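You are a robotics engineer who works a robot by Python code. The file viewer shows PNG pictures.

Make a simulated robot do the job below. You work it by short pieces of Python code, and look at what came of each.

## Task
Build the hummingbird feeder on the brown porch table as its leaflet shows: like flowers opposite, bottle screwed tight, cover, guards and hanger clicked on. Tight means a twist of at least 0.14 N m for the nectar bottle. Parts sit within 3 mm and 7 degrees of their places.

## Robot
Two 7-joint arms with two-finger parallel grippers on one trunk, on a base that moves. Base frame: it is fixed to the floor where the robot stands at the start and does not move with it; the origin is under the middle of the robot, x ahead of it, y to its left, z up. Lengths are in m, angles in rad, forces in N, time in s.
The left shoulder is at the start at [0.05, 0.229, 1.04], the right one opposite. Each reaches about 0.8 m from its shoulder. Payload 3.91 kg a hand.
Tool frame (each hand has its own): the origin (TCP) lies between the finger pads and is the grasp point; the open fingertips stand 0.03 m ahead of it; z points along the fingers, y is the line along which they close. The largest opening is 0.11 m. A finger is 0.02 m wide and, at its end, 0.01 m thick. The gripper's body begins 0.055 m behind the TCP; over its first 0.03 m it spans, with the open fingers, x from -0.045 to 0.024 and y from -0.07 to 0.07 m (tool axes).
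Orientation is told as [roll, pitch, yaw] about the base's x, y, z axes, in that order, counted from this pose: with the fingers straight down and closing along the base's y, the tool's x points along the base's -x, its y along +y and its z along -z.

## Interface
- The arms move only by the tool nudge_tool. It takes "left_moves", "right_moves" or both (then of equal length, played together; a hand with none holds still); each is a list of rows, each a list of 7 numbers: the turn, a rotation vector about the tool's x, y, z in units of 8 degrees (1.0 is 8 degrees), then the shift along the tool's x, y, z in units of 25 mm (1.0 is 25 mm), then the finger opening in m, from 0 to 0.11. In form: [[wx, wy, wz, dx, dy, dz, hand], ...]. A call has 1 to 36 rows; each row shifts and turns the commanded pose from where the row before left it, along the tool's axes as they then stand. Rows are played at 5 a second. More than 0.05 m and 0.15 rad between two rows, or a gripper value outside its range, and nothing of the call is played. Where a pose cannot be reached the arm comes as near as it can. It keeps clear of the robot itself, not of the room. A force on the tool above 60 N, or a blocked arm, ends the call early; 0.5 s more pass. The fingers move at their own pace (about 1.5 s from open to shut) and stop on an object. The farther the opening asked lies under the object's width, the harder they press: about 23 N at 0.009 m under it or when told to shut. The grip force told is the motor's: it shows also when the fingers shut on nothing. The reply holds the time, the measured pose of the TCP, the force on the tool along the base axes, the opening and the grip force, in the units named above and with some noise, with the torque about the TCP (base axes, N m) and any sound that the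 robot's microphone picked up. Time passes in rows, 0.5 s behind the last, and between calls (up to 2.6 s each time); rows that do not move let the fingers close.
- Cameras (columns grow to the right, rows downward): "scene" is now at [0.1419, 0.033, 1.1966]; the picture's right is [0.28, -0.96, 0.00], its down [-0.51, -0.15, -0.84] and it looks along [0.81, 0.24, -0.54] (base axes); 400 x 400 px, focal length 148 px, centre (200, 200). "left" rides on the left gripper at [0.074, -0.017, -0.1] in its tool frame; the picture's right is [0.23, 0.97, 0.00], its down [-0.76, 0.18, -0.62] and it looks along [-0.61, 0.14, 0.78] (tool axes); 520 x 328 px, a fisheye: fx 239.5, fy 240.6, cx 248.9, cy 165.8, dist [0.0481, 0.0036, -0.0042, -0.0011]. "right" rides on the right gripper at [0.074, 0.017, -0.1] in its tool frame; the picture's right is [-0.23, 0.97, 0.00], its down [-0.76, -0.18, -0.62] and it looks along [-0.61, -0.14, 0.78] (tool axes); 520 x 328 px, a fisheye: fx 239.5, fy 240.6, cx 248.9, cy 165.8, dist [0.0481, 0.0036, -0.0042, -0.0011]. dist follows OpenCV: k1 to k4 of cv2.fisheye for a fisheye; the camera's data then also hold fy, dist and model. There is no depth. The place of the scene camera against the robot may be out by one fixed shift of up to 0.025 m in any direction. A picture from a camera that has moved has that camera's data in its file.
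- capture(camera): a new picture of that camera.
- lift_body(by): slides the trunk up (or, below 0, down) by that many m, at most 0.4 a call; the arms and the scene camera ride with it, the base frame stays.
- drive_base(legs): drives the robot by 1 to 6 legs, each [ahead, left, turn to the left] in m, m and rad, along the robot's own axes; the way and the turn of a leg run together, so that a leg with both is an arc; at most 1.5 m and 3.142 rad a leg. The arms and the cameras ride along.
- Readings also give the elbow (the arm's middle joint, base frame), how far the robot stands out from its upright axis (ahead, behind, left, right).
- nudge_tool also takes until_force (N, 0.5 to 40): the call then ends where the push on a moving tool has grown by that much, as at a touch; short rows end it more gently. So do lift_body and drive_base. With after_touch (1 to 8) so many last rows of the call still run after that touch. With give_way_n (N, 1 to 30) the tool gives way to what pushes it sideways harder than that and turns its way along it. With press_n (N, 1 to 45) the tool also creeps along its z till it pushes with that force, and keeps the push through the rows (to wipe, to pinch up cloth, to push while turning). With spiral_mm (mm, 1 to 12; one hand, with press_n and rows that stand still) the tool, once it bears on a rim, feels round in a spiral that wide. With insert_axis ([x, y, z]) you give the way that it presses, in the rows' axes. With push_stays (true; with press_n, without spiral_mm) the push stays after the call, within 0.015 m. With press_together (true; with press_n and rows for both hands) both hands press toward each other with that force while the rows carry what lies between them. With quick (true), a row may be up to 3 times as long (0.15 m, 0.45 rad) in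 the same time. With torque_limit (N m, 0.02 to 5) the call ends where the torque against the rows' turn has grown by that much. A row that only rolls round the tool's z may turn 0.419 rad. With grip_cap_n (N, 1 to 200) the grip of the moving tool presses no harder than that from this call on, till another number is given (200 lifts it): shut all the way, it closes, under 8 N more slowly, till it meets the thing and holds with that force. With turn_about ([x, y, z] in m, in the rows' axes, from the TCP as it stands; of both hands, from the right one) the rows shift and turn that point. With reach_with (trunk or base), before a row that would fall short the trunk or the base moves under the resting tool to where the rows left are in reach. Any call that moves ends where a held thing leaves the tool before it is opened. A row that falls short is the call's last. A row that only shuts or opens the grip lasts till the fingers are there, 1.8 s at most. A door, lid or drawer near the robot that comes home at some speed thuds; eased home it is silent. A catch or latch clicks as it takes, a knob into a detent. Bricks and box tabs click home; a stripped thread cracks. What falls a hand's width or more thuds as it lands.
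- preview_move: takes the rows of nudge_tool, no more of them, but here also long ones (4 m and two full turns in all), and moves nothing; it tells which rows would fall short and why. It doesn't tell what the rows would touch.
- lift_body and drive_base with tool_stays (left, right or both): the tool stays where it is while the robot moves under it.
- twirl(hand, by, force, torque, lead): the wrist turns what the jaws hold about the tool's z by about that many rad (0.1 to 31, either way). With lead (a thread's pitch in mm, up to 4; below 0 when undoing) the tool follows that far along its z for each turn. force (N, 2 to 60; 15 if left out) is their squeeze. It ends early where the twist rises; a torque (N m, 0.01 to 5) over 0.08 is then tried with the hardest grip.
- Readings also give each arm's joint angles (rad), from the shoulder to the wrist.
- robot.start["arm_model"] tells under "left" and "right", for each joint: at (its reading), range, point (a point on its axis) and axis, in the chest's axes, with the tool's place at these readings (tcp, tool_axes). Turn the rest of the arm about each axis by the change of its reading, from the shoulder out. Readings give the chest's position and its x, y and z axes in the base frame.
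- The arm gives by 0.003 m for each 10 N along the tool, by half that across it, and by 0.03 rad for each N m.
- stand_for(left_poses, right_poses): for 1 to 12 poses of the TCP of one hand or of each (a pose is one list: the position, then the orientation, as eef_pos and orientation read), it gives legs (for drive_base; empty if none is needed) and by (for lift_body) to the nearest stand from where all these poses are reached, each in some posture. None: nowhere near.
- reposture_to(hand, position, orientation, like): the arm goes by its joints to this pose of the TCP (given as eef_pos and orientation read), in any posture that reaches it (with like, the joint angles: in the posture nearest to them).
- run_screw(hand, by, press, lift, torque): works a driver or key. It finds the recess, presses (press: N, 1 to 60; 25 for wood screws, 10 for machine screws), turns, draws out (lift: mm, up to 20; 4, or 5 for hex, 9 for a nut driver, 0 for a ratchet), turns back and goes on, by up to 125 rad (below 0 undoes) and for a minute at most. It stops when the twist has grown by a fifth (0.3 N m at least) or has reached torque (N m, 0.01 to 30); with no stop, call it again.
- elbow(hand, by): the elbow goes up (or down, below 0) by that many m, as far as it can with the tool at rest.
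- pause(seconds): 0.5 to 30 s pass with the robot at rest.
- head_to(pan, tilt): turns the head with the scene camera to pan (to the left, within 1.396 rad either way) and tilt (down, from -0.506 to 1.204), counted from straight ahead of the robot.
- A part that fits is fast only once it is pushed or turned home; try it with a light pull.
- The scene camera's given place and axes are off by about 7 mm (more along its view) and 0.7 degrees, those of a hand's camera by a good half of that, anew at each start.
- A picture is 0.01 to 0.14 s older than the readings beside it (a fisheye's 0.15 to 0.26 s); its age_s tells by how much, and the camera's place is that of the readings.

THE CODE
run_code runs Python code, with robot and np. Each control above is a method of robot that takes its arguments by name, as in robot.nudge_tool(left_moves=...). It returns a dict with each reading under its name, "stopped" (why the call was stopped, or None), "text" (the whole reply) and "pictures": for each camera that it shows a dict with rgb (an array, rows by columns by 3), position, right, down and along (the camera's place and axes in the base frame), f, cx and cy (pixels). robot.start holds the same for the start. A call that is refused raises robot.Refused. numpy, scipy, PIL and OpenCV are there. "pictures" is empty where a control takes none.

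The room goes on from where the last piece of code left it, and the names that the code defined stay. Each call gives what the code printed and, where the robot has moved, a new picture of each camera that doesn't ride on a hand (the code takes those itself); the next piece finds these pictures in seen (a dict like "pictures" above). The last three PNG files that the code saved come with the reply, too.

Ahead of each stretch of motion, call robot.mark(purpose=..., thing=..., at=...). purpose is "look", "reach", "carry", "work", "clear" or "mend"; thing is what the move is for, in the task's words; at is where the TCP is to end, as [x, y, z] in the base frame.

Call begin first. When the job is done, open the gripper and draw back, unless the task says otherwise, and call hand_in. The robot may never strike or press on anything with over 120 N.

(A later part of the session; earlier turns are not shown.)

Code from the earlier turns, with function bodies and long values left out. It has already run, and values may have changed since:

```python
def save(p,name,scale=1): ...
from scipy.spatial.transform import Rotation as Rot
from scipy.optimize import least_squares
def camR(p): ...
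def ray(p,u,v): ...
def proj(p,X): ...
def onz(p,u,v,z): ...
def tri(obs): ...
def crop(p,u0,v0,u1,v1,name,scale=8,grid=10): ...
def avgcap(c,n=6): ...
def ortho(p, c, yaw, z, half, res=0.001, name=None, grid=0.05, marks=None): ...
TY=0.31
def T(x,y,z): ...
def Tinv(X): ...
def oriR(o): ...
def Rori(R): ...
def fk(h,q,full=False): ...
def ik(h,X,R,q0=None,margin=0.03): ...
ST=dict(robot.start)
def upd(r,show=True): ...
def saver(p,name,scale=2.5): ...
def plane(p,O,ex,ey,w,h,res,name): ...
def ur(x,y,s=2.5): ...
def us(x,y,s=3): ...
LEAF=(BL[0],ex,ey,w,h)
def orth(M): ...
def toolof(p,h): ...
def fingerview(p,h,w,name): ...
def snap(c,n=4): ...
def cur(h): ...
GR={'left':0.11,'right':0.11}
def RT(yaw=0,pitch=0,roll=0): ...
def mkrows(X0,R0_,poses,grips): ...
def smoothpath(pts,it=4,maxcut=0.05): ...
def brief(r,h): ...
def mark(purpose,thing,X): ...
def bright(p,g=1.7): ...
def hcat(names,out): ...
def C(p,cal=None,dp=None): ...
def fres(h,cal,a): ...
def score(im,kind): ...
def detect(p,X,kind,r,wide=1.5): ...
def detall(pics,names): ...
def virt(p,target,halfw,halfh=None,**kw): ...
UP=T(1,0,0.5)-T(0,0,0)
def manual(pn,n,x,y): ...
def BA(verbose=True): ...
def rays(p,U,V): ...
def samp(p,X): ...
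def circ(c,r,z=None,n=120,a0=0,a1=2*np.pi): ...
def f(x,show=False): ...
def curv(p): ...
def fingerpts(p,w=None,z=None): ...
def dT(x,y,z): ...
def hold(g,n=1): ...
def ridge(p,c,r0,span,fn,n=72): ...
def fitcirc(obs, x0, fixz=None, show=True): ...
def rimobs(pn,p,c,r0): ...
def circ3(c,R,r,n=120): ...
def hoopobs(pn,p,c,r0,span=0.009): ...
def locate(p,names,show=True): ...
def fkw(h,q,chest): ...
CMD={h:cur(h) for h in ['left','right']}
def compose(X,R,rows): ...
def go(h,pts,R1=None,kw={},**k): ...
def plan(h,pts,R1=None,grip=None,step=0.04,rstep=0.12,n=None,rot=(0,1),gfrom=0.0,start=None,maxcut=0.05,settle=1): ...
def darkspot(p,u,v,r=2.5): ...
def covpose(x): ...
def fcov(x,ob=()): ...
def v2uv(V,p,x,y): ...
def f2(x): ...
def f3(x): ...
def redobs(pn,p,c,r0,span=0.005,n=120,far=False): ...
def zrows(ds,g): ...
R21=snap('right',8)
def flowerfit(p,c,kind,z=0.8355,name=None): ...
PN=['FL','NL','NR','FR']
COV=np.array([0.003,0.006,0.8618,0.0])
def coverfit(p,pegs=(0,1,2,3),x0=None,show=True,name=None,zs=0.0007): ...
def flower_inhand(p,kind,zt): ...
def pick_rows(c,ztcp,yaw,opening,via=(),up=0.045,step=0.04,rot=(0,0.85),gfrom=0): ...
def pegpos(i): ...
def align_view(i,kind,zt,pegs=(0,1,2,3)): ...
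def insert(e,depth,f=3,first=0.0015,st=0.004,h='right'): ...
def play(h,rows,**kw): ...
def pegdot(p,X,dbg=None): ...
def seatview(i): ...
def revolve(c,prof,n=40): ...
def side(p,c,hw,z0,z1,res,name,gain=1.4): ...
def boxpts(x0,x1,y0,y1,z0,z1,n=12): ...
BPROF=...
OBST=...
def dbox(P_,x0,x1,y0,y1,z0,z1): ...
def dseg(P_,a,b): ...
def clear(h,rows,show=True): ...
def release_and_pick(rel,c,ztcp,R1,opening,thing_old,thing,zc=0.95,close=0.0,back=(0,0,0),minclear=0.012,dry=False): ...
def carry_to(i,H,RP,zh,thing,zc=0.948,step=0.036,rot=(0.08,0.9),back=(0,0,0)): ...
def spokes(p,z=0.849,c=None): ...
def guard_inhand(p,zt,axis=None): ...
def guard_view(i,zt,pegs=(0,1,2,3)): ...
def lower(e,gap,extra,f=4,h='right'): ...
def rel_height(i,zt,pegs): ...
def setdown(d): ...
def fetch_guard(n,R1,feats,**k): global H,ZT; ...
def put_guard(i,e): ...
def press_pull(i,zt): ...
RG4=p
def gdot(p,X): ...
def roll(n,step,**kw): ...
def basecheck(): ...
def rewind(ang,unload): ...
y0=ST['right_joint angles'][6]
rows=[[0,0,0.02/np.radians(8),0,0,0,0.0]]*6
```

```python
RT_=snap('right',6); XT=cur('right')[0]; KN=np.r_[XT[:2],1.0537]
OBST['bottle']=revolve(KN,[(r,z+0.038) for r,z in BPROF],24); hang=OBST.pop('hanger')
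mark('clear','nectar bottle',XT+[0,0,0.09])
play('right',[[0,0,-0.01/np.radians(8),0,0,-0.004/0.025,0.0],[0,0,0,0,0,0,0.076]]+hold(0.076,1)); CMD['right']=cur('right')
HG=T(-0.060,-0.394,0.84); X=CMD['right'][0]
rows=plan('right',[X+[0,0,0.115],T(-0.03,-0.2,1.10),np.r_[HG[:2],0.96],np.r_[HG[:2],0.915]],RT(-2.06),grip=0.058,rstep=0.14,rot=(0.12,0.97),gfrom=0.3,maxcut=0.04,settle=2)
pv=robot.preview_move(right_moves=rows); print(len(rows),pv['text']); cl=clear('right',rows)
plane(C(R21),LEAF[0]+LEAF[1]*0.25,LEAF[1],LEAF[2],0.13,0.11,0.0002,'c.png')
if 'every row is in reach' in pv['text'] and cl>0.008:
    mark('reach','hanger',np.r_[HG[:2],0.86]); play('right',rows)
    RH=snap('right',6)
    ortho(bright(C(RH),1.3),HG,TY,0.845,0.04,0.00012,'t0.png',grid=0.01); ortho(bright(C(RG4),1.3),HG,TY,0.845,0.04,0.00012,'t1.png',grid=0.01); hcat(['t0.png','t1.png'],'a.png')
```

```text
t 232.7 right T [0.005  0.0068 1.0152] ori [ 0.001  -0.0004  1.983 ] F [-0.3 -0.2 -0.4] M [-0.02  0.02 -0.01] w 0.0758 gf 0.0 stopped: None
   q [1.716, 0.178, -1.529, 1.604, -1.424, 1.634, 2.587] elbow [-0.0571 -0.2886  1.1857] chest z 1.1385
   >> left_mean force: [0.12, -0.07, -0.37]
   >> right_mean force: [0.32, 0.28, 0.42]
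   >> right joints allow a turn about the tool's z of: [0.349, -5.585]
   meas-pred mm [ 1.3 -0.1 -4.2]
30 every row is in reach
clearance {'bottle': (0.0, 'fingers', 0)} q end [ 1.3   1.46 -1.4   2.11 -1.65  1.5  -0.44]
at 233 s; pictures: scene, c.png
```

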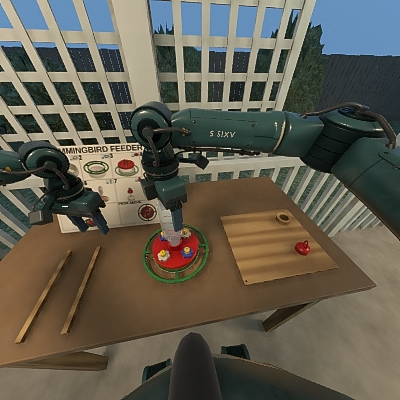

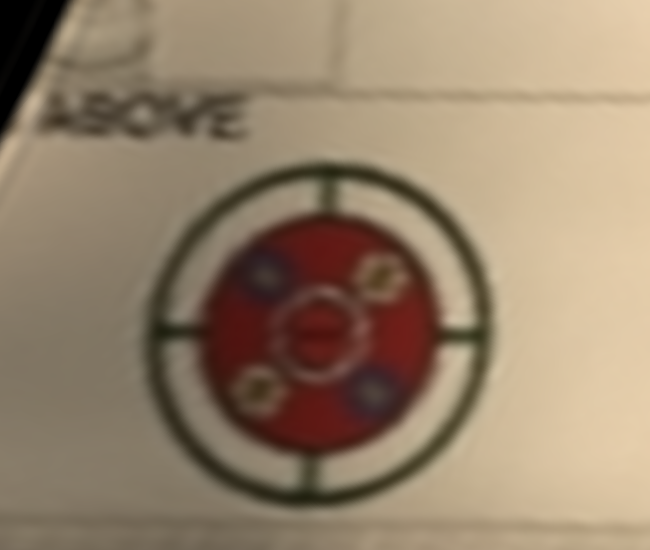

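```python
def clear(h,rows,show=True):
    X,R=CMD[h]; q=np.array(ST[h+'_joint angles']); ch=np.array(ST['chest position']); Z=np.array(ST['chest axes']).T; best={}
    for k,r in enumerate(rows):
        X,R=compose(X,R,[r]); q,e1,e2=ik(h,Z.T@(X-ch),Z.T@R,q); pts=[Z@a+ch for a in fk(h,q,True)[2]]
        for n,P_ in OBST.items():
            Pt=(P_-X)@R; w=r[6]/2; Pa=Pt.copy(); Pa[:,1]=abs(Pa[:,1])
            for part,d in [('body',dbox(Pt,-.045,.024,-.06,.06,-.105,-.055)),('cam',dbox(Pt,.02,.1,-.003,.04,-.135,-.09)),('fingers',dbox(Pa,-.01,.01,w,w+.016,-.055,.03)),('wrist',dseg(Pt,np.array([0,0,-.12]),np.array([0,0,-.19]))-.045),('forearm',dseg(P_,pts[3],pts[5])-.045)]:
                if d<best.get(n,(9,))[0]: best[n]=(round(float(d),3),part,k)
    if show: print('clearance',best,'q end',q.round(2))
    return min([v[0] for v in best.values()]+[9])
cl=clear('right',rows)
if cl>0.008:
    mark('reach','hanger',np.r_[HG[:2],0.86]); play('right',rows)
    RH=snap('right',6); SH=snap('scene',8); LH=snap('left',6)
    ortho(bright(C(RH),1.3),HG,TY,0.845,0.04,0.00012,'t0.png',grid=0.01); ortho(bright(C(RG4),1.3),HG,TY,0.845,0.04,0.00012,'t1.png',grid=0.01); hcat(['t0.png','t1.png'],'a.png')
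    side(SH,KN,0.11,0.74,1.1,0.0004,'b.png')
```

```text
clearance {'bottle': (0.01, 'fingers', 1)} q end [ 1.3   1.46 -1.4   2.11 -1.65  1.5  -0.44]
t 238.8 right T [-0.0624 -0.3937  0.9153] ori [-0.0029 -0.0031 -2.0654] F [-0.2  0.2  1. ] M [-0.02  0.01  0.02] w 0.0576 gf 0.0 stopped: None
   q [1.447, 1.47, -1.557, 2.112, -1.635, 1.487, -0.436] elbow [-0.3137 -0.557   1.1309] chest z 1.1376
   >> left_mean force: [-0.16, -0.11, 0.34]
   >> right_mean force: [0.08, -0.06, -0.37]
   >> right joints allow a turn about the tool's z of: [3.316, -2.443]
   meas-pred mm [-2.4  0.3  0.3]
b.png right dir [ 0.1312 -0.9914] elev 52.0
at 239 s; pictures: scene, a.png, b.png
```

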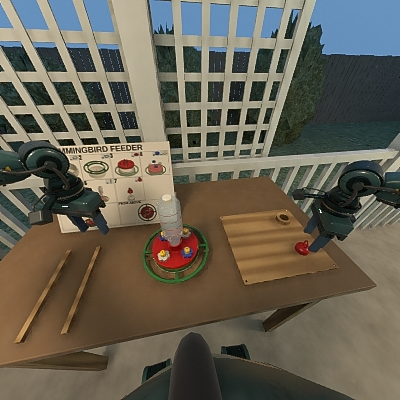

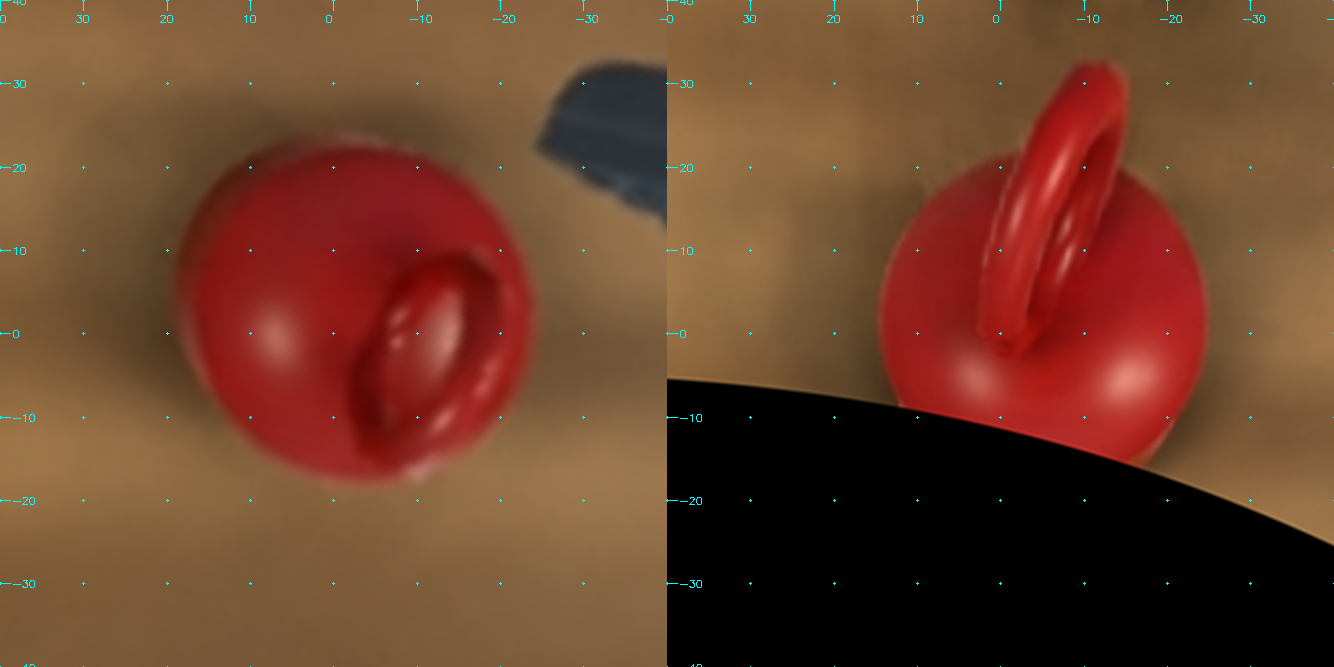

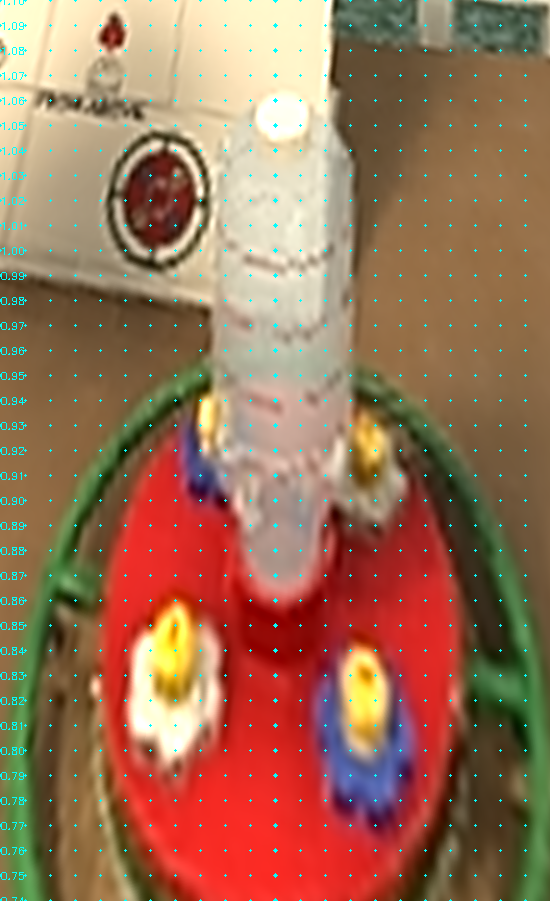

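```python
CMD['right']=(T(-0.0624,-0.3937,0.9153),RT(-2.0655,-0.002,-0.002)); X0=CMD['right'][0]; d=dT(0.0045,-0.0043,0.8600-0.9153)
play('right',plan('right',[X0+d*[1,1,0.3],X0+d],step=0.022,settle=1)+hold(0.0,3))
RH2=snap('right',6); X,R=C(RH2)['tool']; RHG=R.copy(); ZH=X[2]
ortho(bright(C(RH2),1.3),X,TY,0.845,0.04,0.00012,'t0.png',grid=0.01); ortho(bright(C(RH2),1.3),X,TY,0.8268,0.04,0.00012,'t1.png',grid=0.01); hcat(['t0.png','t1.png'],'a.png')
for z,far in [(0.845,True),(0.8268,False)]:
    c=np.r_[X[:2],z]; n,o,P_=redobs('',RH2,c,0.0198,0.005,180); dd=((P_-c)[:,:2]*(c-o)[:2]).sum(1)/0.02/np.linalg.norm((c-o)[:2]); P_=P_[dd>0.1] if far else P_[dd<-0.4]
    s=least_squares(lambda x:(np.hypot(*(P_[:,:2]-x).T)-0.0198)*3000,c[:2],loss='soft_l1',x_scale=.001); print(z,len(P_),R.T@(np.r_[s.x,z]-X),np.abs(s.fun).mean()/3)
```

```text
t 241.0 right T [-0.0579 -0.3984  0.8602] ori [-0.0037 -0.0028 -2.0658] F [-0.5 -0.3 -0.3] M [0.   0.   0.01] w 0.0411 gf 22.8 stopped: None
   q [1.335, 1.431, -1.618, 2.047, -1.731, 1.34, -0.447] elbow [-0.304  -0.5545  1.1241] chest z 1.1376
   >> left_mean force: [-0.17, 0.14, 0.13]
   >> right_mean force: [-0.04, 0.04, -0.26]
   >> right joints allow a turn about the tool's z of: [3.316, -2.443]
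   meas-pred mm [-0.  -0.4  0.2]
0.845 43 [-0.0022 -0.0018  0.0152] 0.8946017118523542
0.8268 62 [-0.0008 -0.0003  0.0334] 0.28699327503097555
at 241 s; pictures: scene, a.png
```

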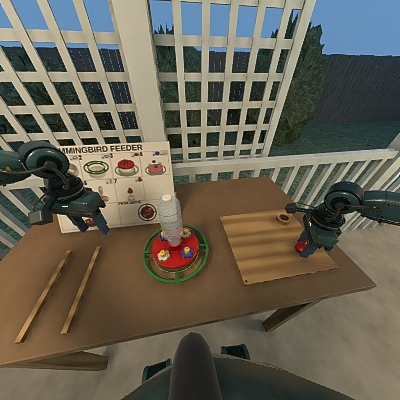

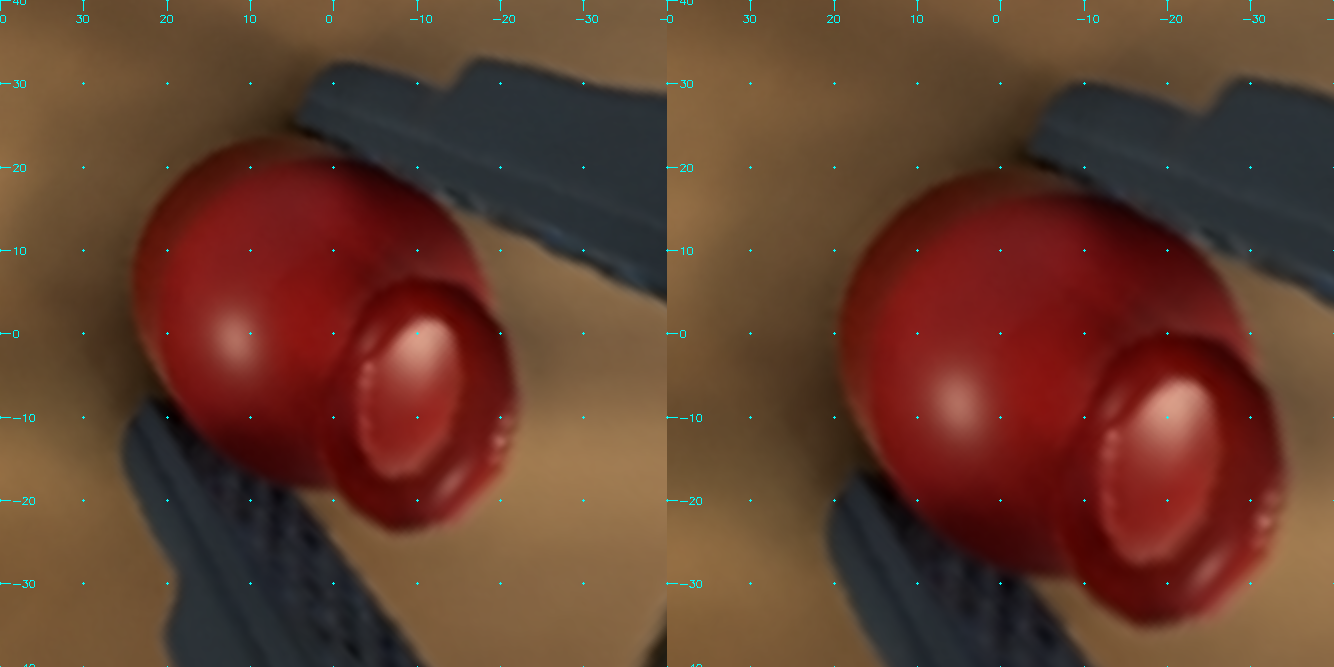

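```python
mark('mend','hanger',CMD['right'][0])
play('right',hold(0.047,1)+[[0,0,-0.131/np.radians(8),0,0,0,0.047]]*2+hold(0.047,1)+hold(0.0,2))
RH2=snap('right',6); X,R=C(RH2)['tool']; RHG=R.copy(); ZH=X[2]
ortho(bright(C(RH2),1.3),X,TY,0.862,0.04,0.00012,'t0.png',grid=0.01); ortho(bright(C(RH2),1.3),X,TY,0.8268,0.04,0.00012,'t1.png',grid=0.01); hcat(['t0.png','t1.png'],'a.png')
c=np.r_[X[:2],0.8268]; n,o,P_=redobs('',RH2,c,0.0198,0.005,180); dd=((P_-c)[:,:2]*(c-o)[:2]).sum(1)/0.02/np.linalg.norm((c-o)[:2]); P_=P_[dd<-0.4]
s=least_squares(lambda x:(np.hypot(*(P_[:,:2]-x).T)-0.0196)*3000,c[:2],loss='soft_l1',x_scale=.001); HH=R.T@(np.r_[s.x,0.8268]-X); print(len(P_),HH)
```

```text
t 243.4 right T [-0.0584 -0.3966  0.8605] ori [-0.0022 -0.0027 -1.7986] F [ 0.5 -0.5 -0.2] M [ 0.02 -0.02  0.02] w 0.0401 gf 23.2 stopped: None
   q [1.326, 1.433, -1.609, 2.054, -1.735, 1.342, -0.707] elbow [-0.304  -0.5545  1.1241] chest z 1.1376
   >> left_mean force: [-0.08, 0.27, 0.1]
   >> right_mean force: [-0.22, -0.1, 0.07]
   >> right joints allow a turn about the tool's z of: [3.665, -2.269]
   meas-pred mm [-0.5  1.4  0.4]
62 [-0.0015 -0.0002  0.0337]
at 243 s; pictures: scene, a.png
```

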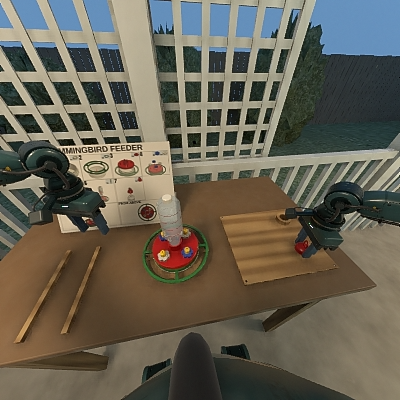

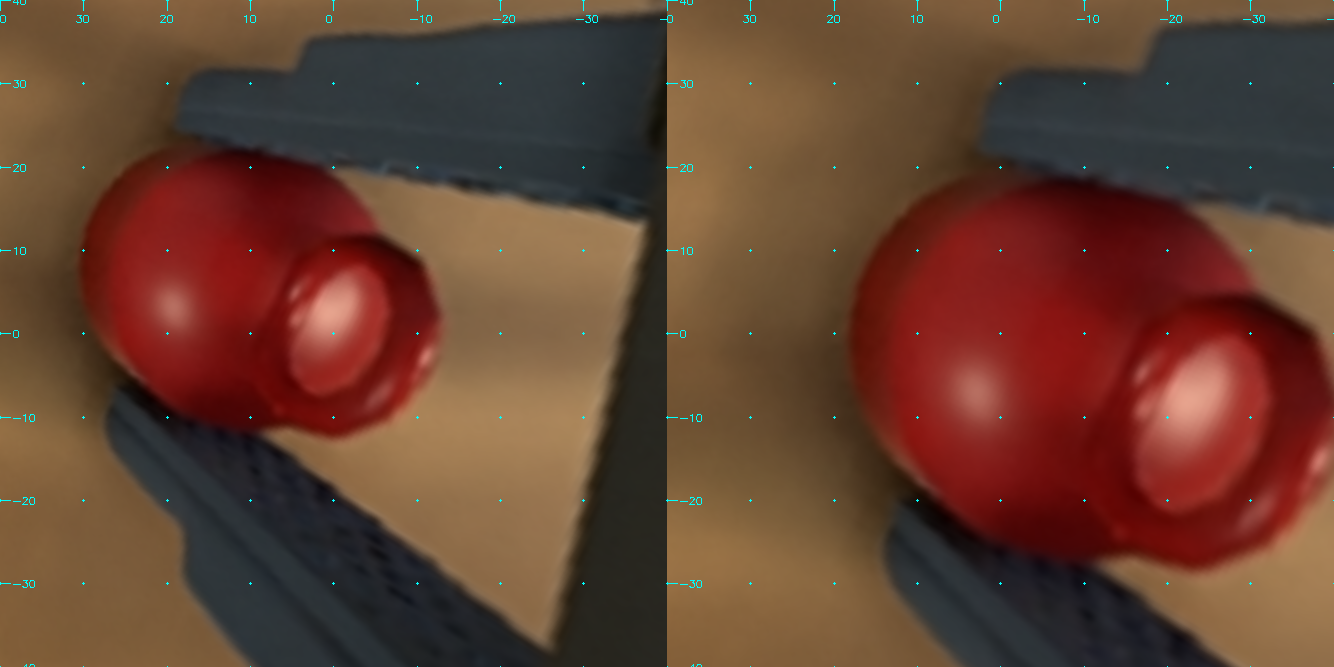

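```python
X,R=CMD['right']; RP=Rot.from_euler('z',np.radians(-62.5)).as_matrix()@R
KN=T(0.0040,0.0066,1.0537)
goal=KN+[0,0,0.028]-RP@HH
rows=plan('right',[X+[0,0,0.07],goal+dT(-0.01,-0.11,0.012),goal],RP,step=0.033,rot=(0.1,0.9),maxcut=0.06,settle=2)
pv=robot.preview_move(right_moves=rows); print(len(rows),pv['text']); cl=clear('right',rows)
if 'every row is in reach' in pv['text'] and cl>0.015:
    mark('carry','hanger',goal-[0,0,0.04]); r=play('right',rows)
    RH3=snap('right',6); SH3=snap('scene',8); X,R=C(RH3)['tool']; x,pp=coverfit(RH3,()); B=X+R@HH; print('hanger bottom',Tinv(B))
    K=np.r_[B[:2],KN[2]]
    V0=virt(bright(C(RH3),1.3),K,0.05,px=750,name='t0.png',up=UP,overlay=[circ(B,0.0196,n=40),circ(K,0.011,n=24),circ(K,0.027,z=0.985+0.0382,n=50),circ(K,0.027,z=0.909+0.0382,n=50)])
    side(SH3,K,0.05,0.99,1.14,0.0002,'t1.png',gain=1.0); hcat(['t0.png','t1.png'],'a.png')
```

```text
26 every row is in reach
clearance {'bottle': (0.03, 'fingers', 22)} q end [ 1.89  0.15 -1.44  1.47 -1.26  1.77  1.12]
t 248.7 right T [0.0047 0.0071 1.1146] ori [-0.003  -0.0044 -2.8917] F [ 0.2 -0.1  0. ] M [-0.04  0.01 -0.01] w 0.0401 gf 22.3 stopped: None
   q [1.958, 0.154, -1.52, 1.475, -1.192, 1.712, 1.105] elbow [-0.0769 -0.2795  1.2564] chest z 1.1376
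   >> left_mean force: [0.18, -0.17, 0.23]
   >> right_mean force: [-0.18, -0.21, -0.28]
   >> right joints allow a turn about the tool's z of: [2.618, -4.014]
   meas-pred mm [-0.8  0.4 -0.8]
cover [0.0016 0.0099 0.861  0.    ] n 142 mad 0.16 dots [] []
hanger bottom [0.0031 0.007  1.0809]
t1.png right dir [ 0.1317 -0.9913] elev 36.0
at 249 s; pictures: scene, a.png
```

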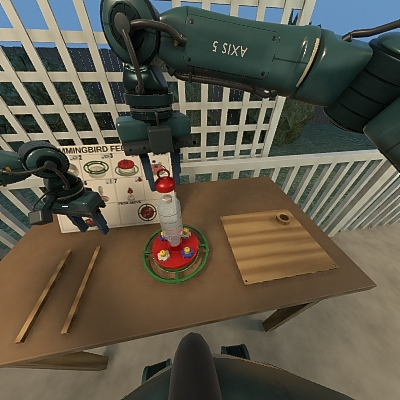

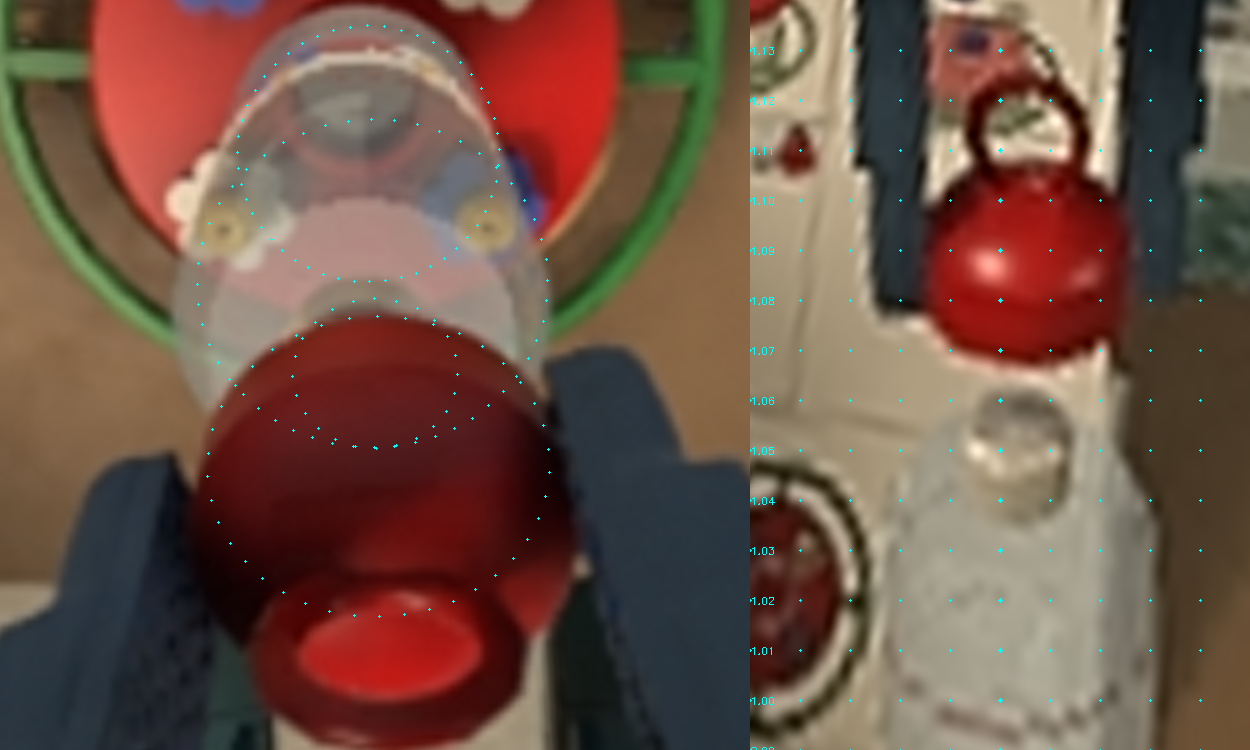

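```python
mark('work','hanger',CMD['right'][0]+dT(0,0.0016,-0.04))
r=lower(dT(0.0,0.0017,0),0.027,0.018,f=4)
RH4=snap('right',6); SH4=snap('scene',8); X,R=C(RH4)['tool']; B=X+R@HH; print('hanger bottom',Tinv(B),'below knob top mm',(KN[2]-B[2])*1000)
V0=virt(bright(C(RH4),1.3),K,0.05,px=750,name='t0.png',up=UP,overlay=[circ(B,0.0196,n=40),circ(B,0.027,z=0.985+0.0382,n=50)])
side(SH4,K,0.05,0.99,1.14,0.0002,'t1.png',gain=1.0); hcat(['t0.png','t1.png'],'a.png')
```

```text
t 251.8 right T [0.0049 0.0087 1.0792] ori [-0.0025 -0.0039 -2.8929] F [ 0.7 -1.1  1.2] M [ 0.02 -0.02 -0.01] w 0.0401 gf 23.0 stopped: stopped in row 13 (right hand): the force on the tool changed by as much as was asked; the commanded pose now lies on the row's line, as far along as the tool got
   q [1.902, 0.161, -1.559, 1.531, -1.241, 1.649, 1.131] elbow [-0.0704 -0.2786  1.2375] chest z 1.1375
   >> right joints allow a turn about the tool's z of: [2.618, -4.189]
   >> stopped in row 13 (right hand): the force on the tool changed by as much as was asked; the commanded pose now lies on the row's line, as far along as the tool got
   meas-pred mm [-0.6  0.3  8.9]
hanger bottom [0.0032 0.0086 1.0456] below knob top mm 8.104178146488561
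t1.png right dir [ 0.132  -0.9912] elev 36.0
at 252 s; pictures: scene, a.png
```

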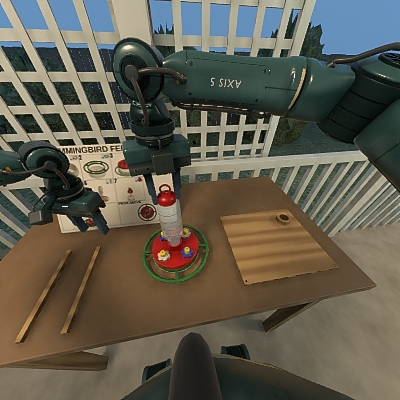

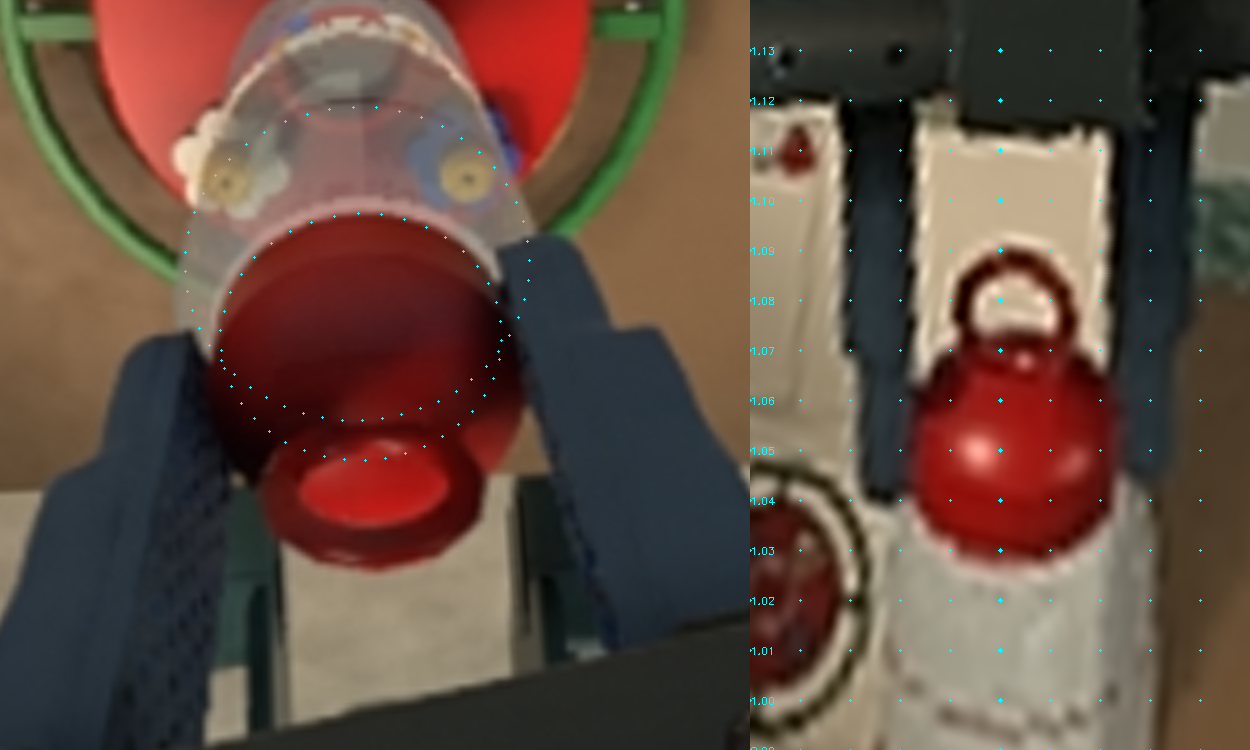

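```python
X,R=CMD['right']
r=play('right',mkrows(X,R,[(X-[0,0,z],R) for z in (0.002,0.004,0.006,0.008,0.010,0.012)],[0.0]*6),until_force=13)
RH5=snap('right',6); SH5=snap('scene',8); LH5=snap('left',6); X,R=C(RH5)['tool']; B=X+R@HH; print('below knob top mm',(KN[2]-B[2])*1000)
V0=virt(bright(C(RH5),1.3),K,0.05,px=750,name='t0.png',up=UP,overlay=[circ(B,0.0196,n=40)])
side(SH5,K,0.05,0.99,1.14,0.0002,'t1.png',gain=1.0); hcat(['t0.png','t1.png'],'a.png')
```

```text
t 253.5 right T [0.0042 0.0088 1.0776] ori [-0.0007  0.0011 -2.8948] F [0.2 0.4 1.1] M [-0.05  0.01 -0.03] w 0.0401 gf 22.7 stopped: stopped in row 6 (right hand): the force on the tool changed by as much as was asked; the commanded pose now lies on the row's line, as far along as the tool got
   q [1.902, 0.164, -1.56, 1.536, -1.246, 1.644, 1.134] elbow [-0.0746 -0.2818  1.2386] chest z 1.1374
   >> right joints allow a turn about the tool's z of: [2.618, -4.189]
   >> heard: snap
   >> stopped in row 6 (right hand): the force on the tool changed by as much as was asked; the commanded pose now lies on the row's line, as far along as the tool got
   meas-pred mm [-1.2  0.4 10.4]
below knob top mm 9.74509140635993
t1.png right dir [ 0.132  -0.9912] elev 36.0
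at 253 s; pictures: scene, a.png
```

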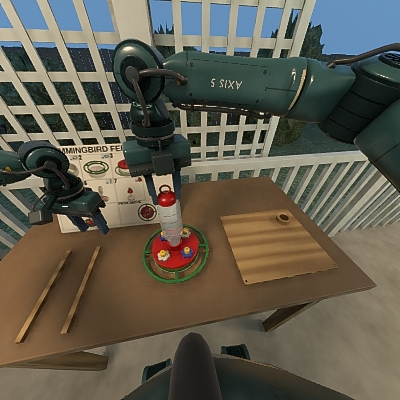

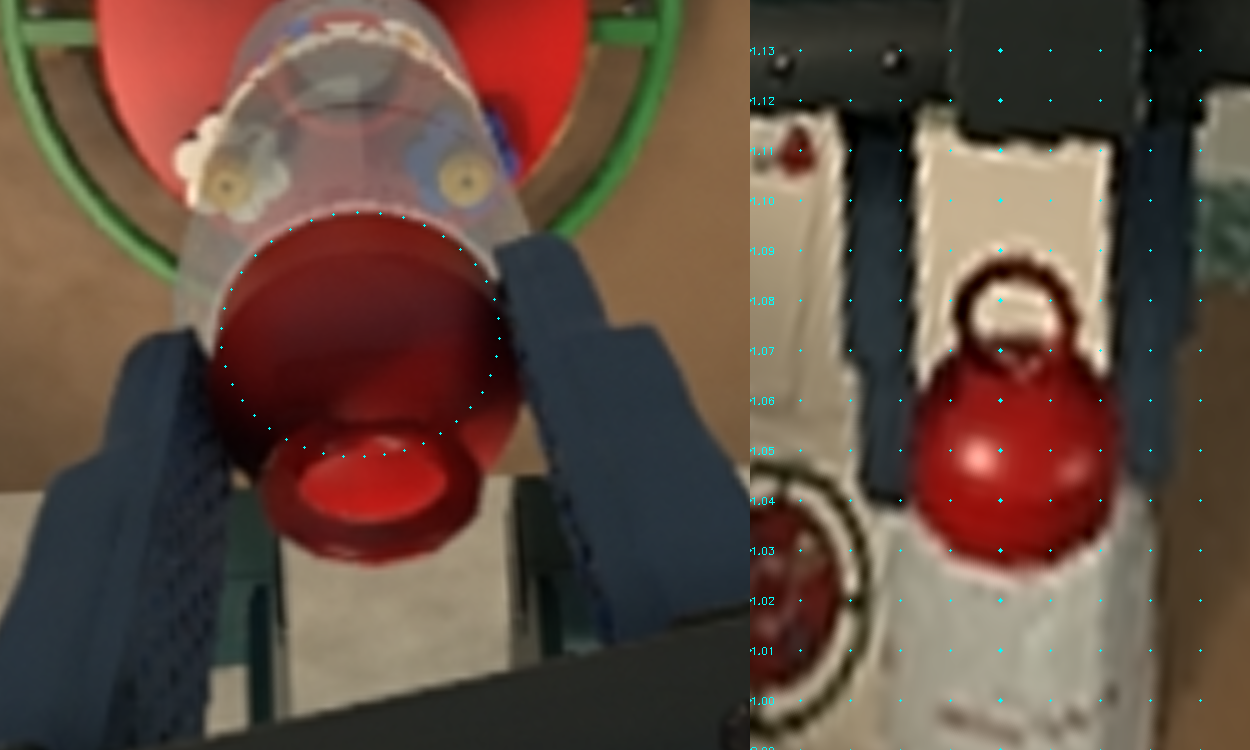

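```python
X,R=CMD['right']; z0=cur('right')[0][2]
r=play('right',mkrows(X,R,[(X+[0,0,z],R) for z in (0.002,0.0038)],[0.0]*2)+hold(0.0,3))
RH6=snap('right',6); LH6=snap('left',6); print('rise',cur('right')[0][2]-z0)
for k,(a,b) in enumerate([(RH5,RH6),(LH5,LH6)]):
    q=C(a); q['rgb']=128+3*(b['rgb']-a['rgb']); virt(q,K if k==0 else T(*COV[:3]),0.09 if k==0 else 0.12,px=650,name='t%d.png'%k,up=UP if k==0 else (0,0,1))
hcat(['t0.png','t1.png'],'b.png')
```

```text
t 254.5 right T [0.0041 0.0088 1.0792] ori [-0.0011  0.0001 -2.895 ] F [ 0.2 -0.5 -3.4] M [-0.04  0.03  0.  ] w 0.0401 gf 23.1 stopped: None
   q [1.906, 0.164, -1.557, 1.536, -1.243, 1.648, 1.134] elbow [-0.0691 -0.2813  1.2417] chest z 1.1375
   >> left_mean force: [-0.18, 0.39, 0.14]
   >> right_mean force: [-0.2, -0.22, -2.41]
   >> right joints allow a turn about the tool's z of: [2.618, -4.189]
   meas-pred mm [-1.3  0.3 -2.3]
rise 0.001541366432408653
at 255 s; pictures: scene, b.png
```

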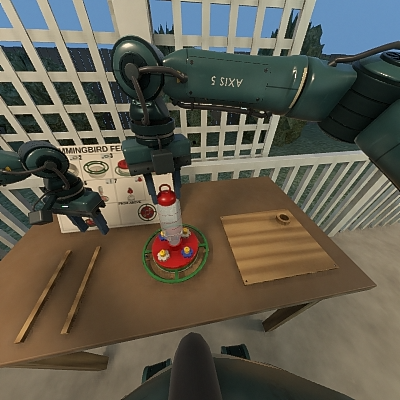

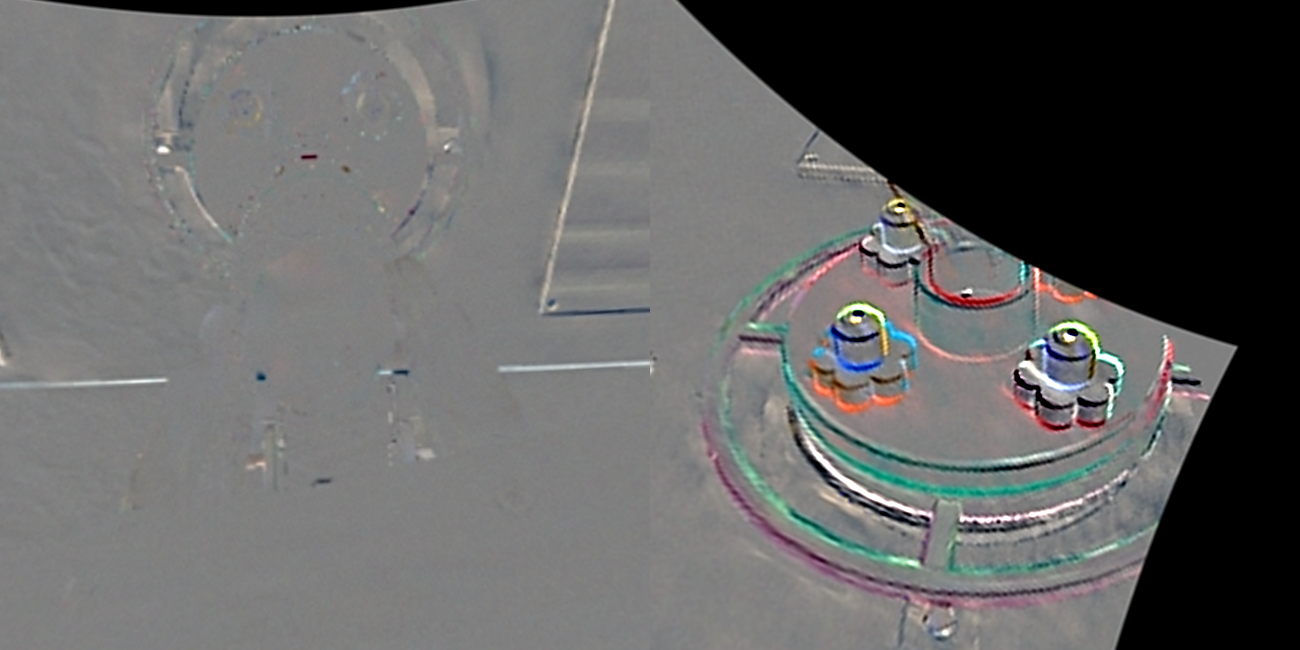

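```python
X,R=CMD['right']
r=play('right',mkrows(X,R,[(X-[0,0,z],R) for z in (0.002,0.004)],[0.0]*2))
if abs(cur('right')[0][2]-z0)<0.0012:
    GR['right']=0.07; X=CMD['right'][0]
    rows=hold(0.07,2)+plan('right',[X+[0,0,0.075],T(-0.03,-0.24,1.13)],step=0.035,maxcut=0.02,settle=2)
    pv=robot.preview_move(right_moves=rows); print(pv['text'])
    OBST['hanger']=revolve(KN,[(0.02,1.044),(0.02,1.062),(0.013,1.079),(0.008,1.091)],16); cl=clear('right',rows)
    if 'every row is in reach' in pv['text'] and cl>0.01:
        mark('clear','hanger',T(-0.03,-0.24,1.13)); play('right',rows)
        SF=snap('scene',10); LF=snap('left',8); RF=snap('right',8)
        virt(bright(C(SF),1.2),T(0.003,0.006,0.96),0.11,0.16,px=560,name='t0.png'); virt(bright(C(RF),1.2),T(0.003,0.006,0.96),0.11,0.16,px=560,name='t1.png'); hcat(['t0.png','t1.png'],'a.png')
        virt(bright(C(LF),1.3),T(0.003,0.02,0.86),0.1,px=750,name='b.png')
        for q in (SF,LF,RF): spokes(q)
        coverfit(LF,(),zs=0.003); coverfit(RF,(),zs=0.003)
        for i in range(4):
            X=pegpos(i)+[0,0,0.009]
            if i!=2 and i!=0:
                print(PN[i],Tinv(tri([(C(LF),*gdot(LF,X)),(C(RF),*gdot(RF,X))])[0]))
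```

```text
t 255.2 right T [0.0036 0.0092 1.077 ] ori [-0.0014  0.0004 -2.8957] F [0.8 0.4 3. ] M [-0.02  0.1   0.02] w 0.0401 gf 22.9 stopped: None
   q [1.901, 0.164, -1.559, 1.538, -1.248, 1.644, 1.136] elbow [-0.0724 -0.2853  1.2377] chest z 1.1376
   >> right joints allow a turn about the tool's z of: [2.618, -4.189]
   meas-pred mm [-1.8  0.8 -0.3]
every row is in reach
clearance {'bottle': (0.014, 'fingers', 0), 'hanger': (0.014, 'fingers', 2)} q end [ 1.98  0.91 -1.45  1.93 -1.17  1.88  0.84]
t 259.4 right T [-0.0312 -0.2393  1.1303] ori [-0.0021 -0.0006 -2.8945] F [0.4 0.1 0.5] M [-0.03 -0.02  0.  ] w 0.0703 gf 0.0 stopped: None
   q [2.028, 0.918, -1.517, 1.937, -1.148, 1.85, 0.834] elbow [-0.1827 -0.4856  1.2292] chest z 1.1374
   >> left_mean force: [0.03, 0.49, 0.26]
   >> right_mean force: [0.35, -0.42, 0.15]
   >> right joints allow a turn about the tool's z of: [2.269, -3.84]
   meas-pred mm [-1.2  0.7  0.3]
ring centre [0.004  0.0054 0.8457] spokes deg {'left': -0.5, 'near': -1.1, 'right': -2.6}
ring centre [0.0012 0.0078 0.8457] spokes deg {'far': -0.2, 'left': -1.7}
ring centre [0.0012 0.0109 0.8457] spokes deg {'near': 0.9, 'right': -1.8}
cover [0.0029 0.0045 0.862  0.    ] n 70 mad 0.19 dots [] []
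cover [0.001  0.0115 0.862  0.    ] n 24 mad 0.1 dots [] []
NL [-0.0309  0.0358  0.8839]
FR [ 0.0357 -0.0255  0.8896]
at 259 s; pictures: scene, a.png, b.png
```

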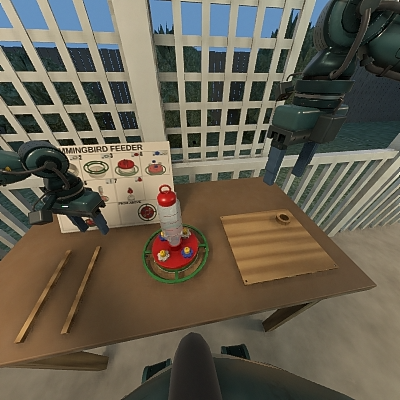

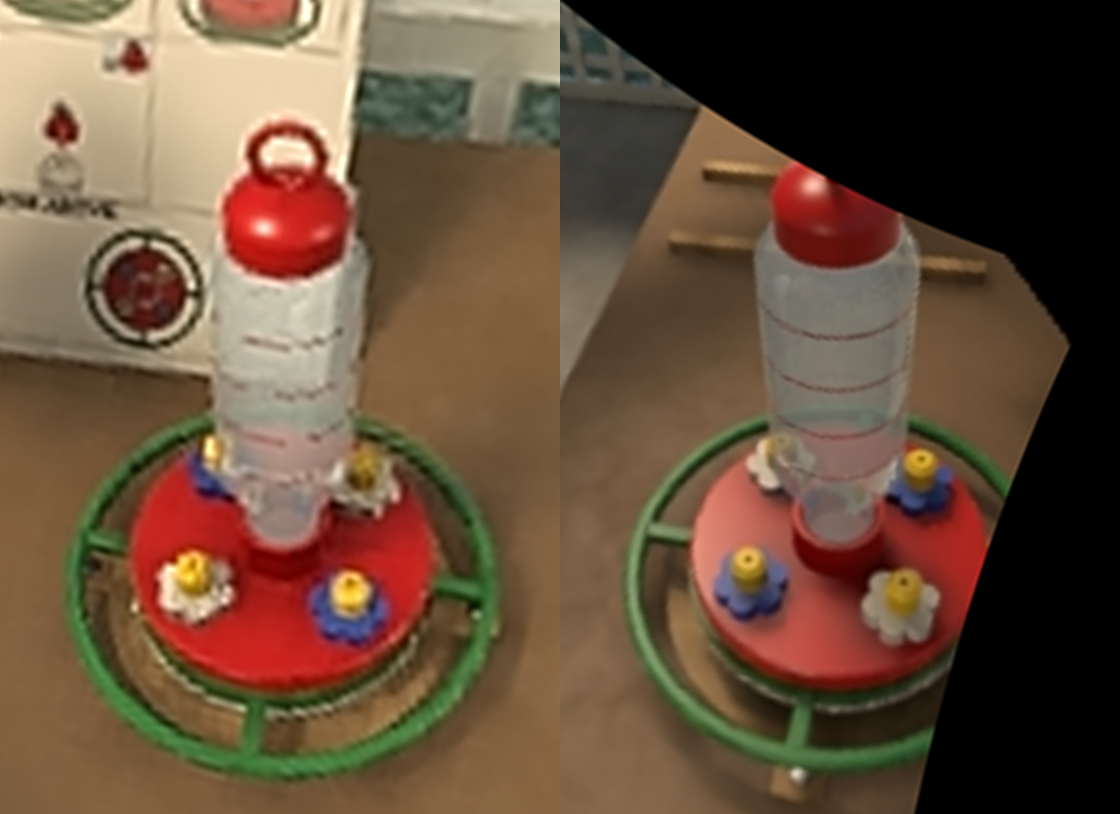

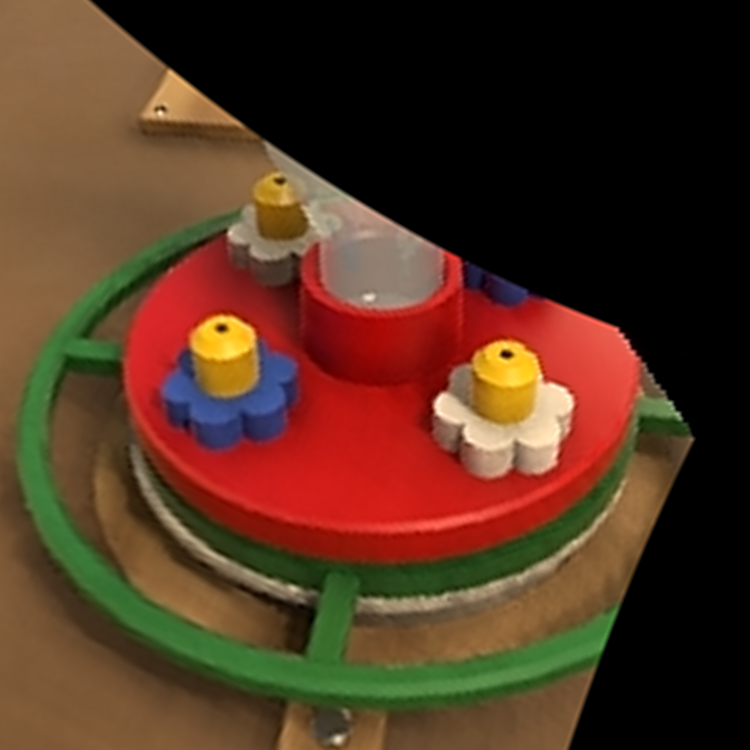

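Request:
hand_in()

```text
Handed in.
```

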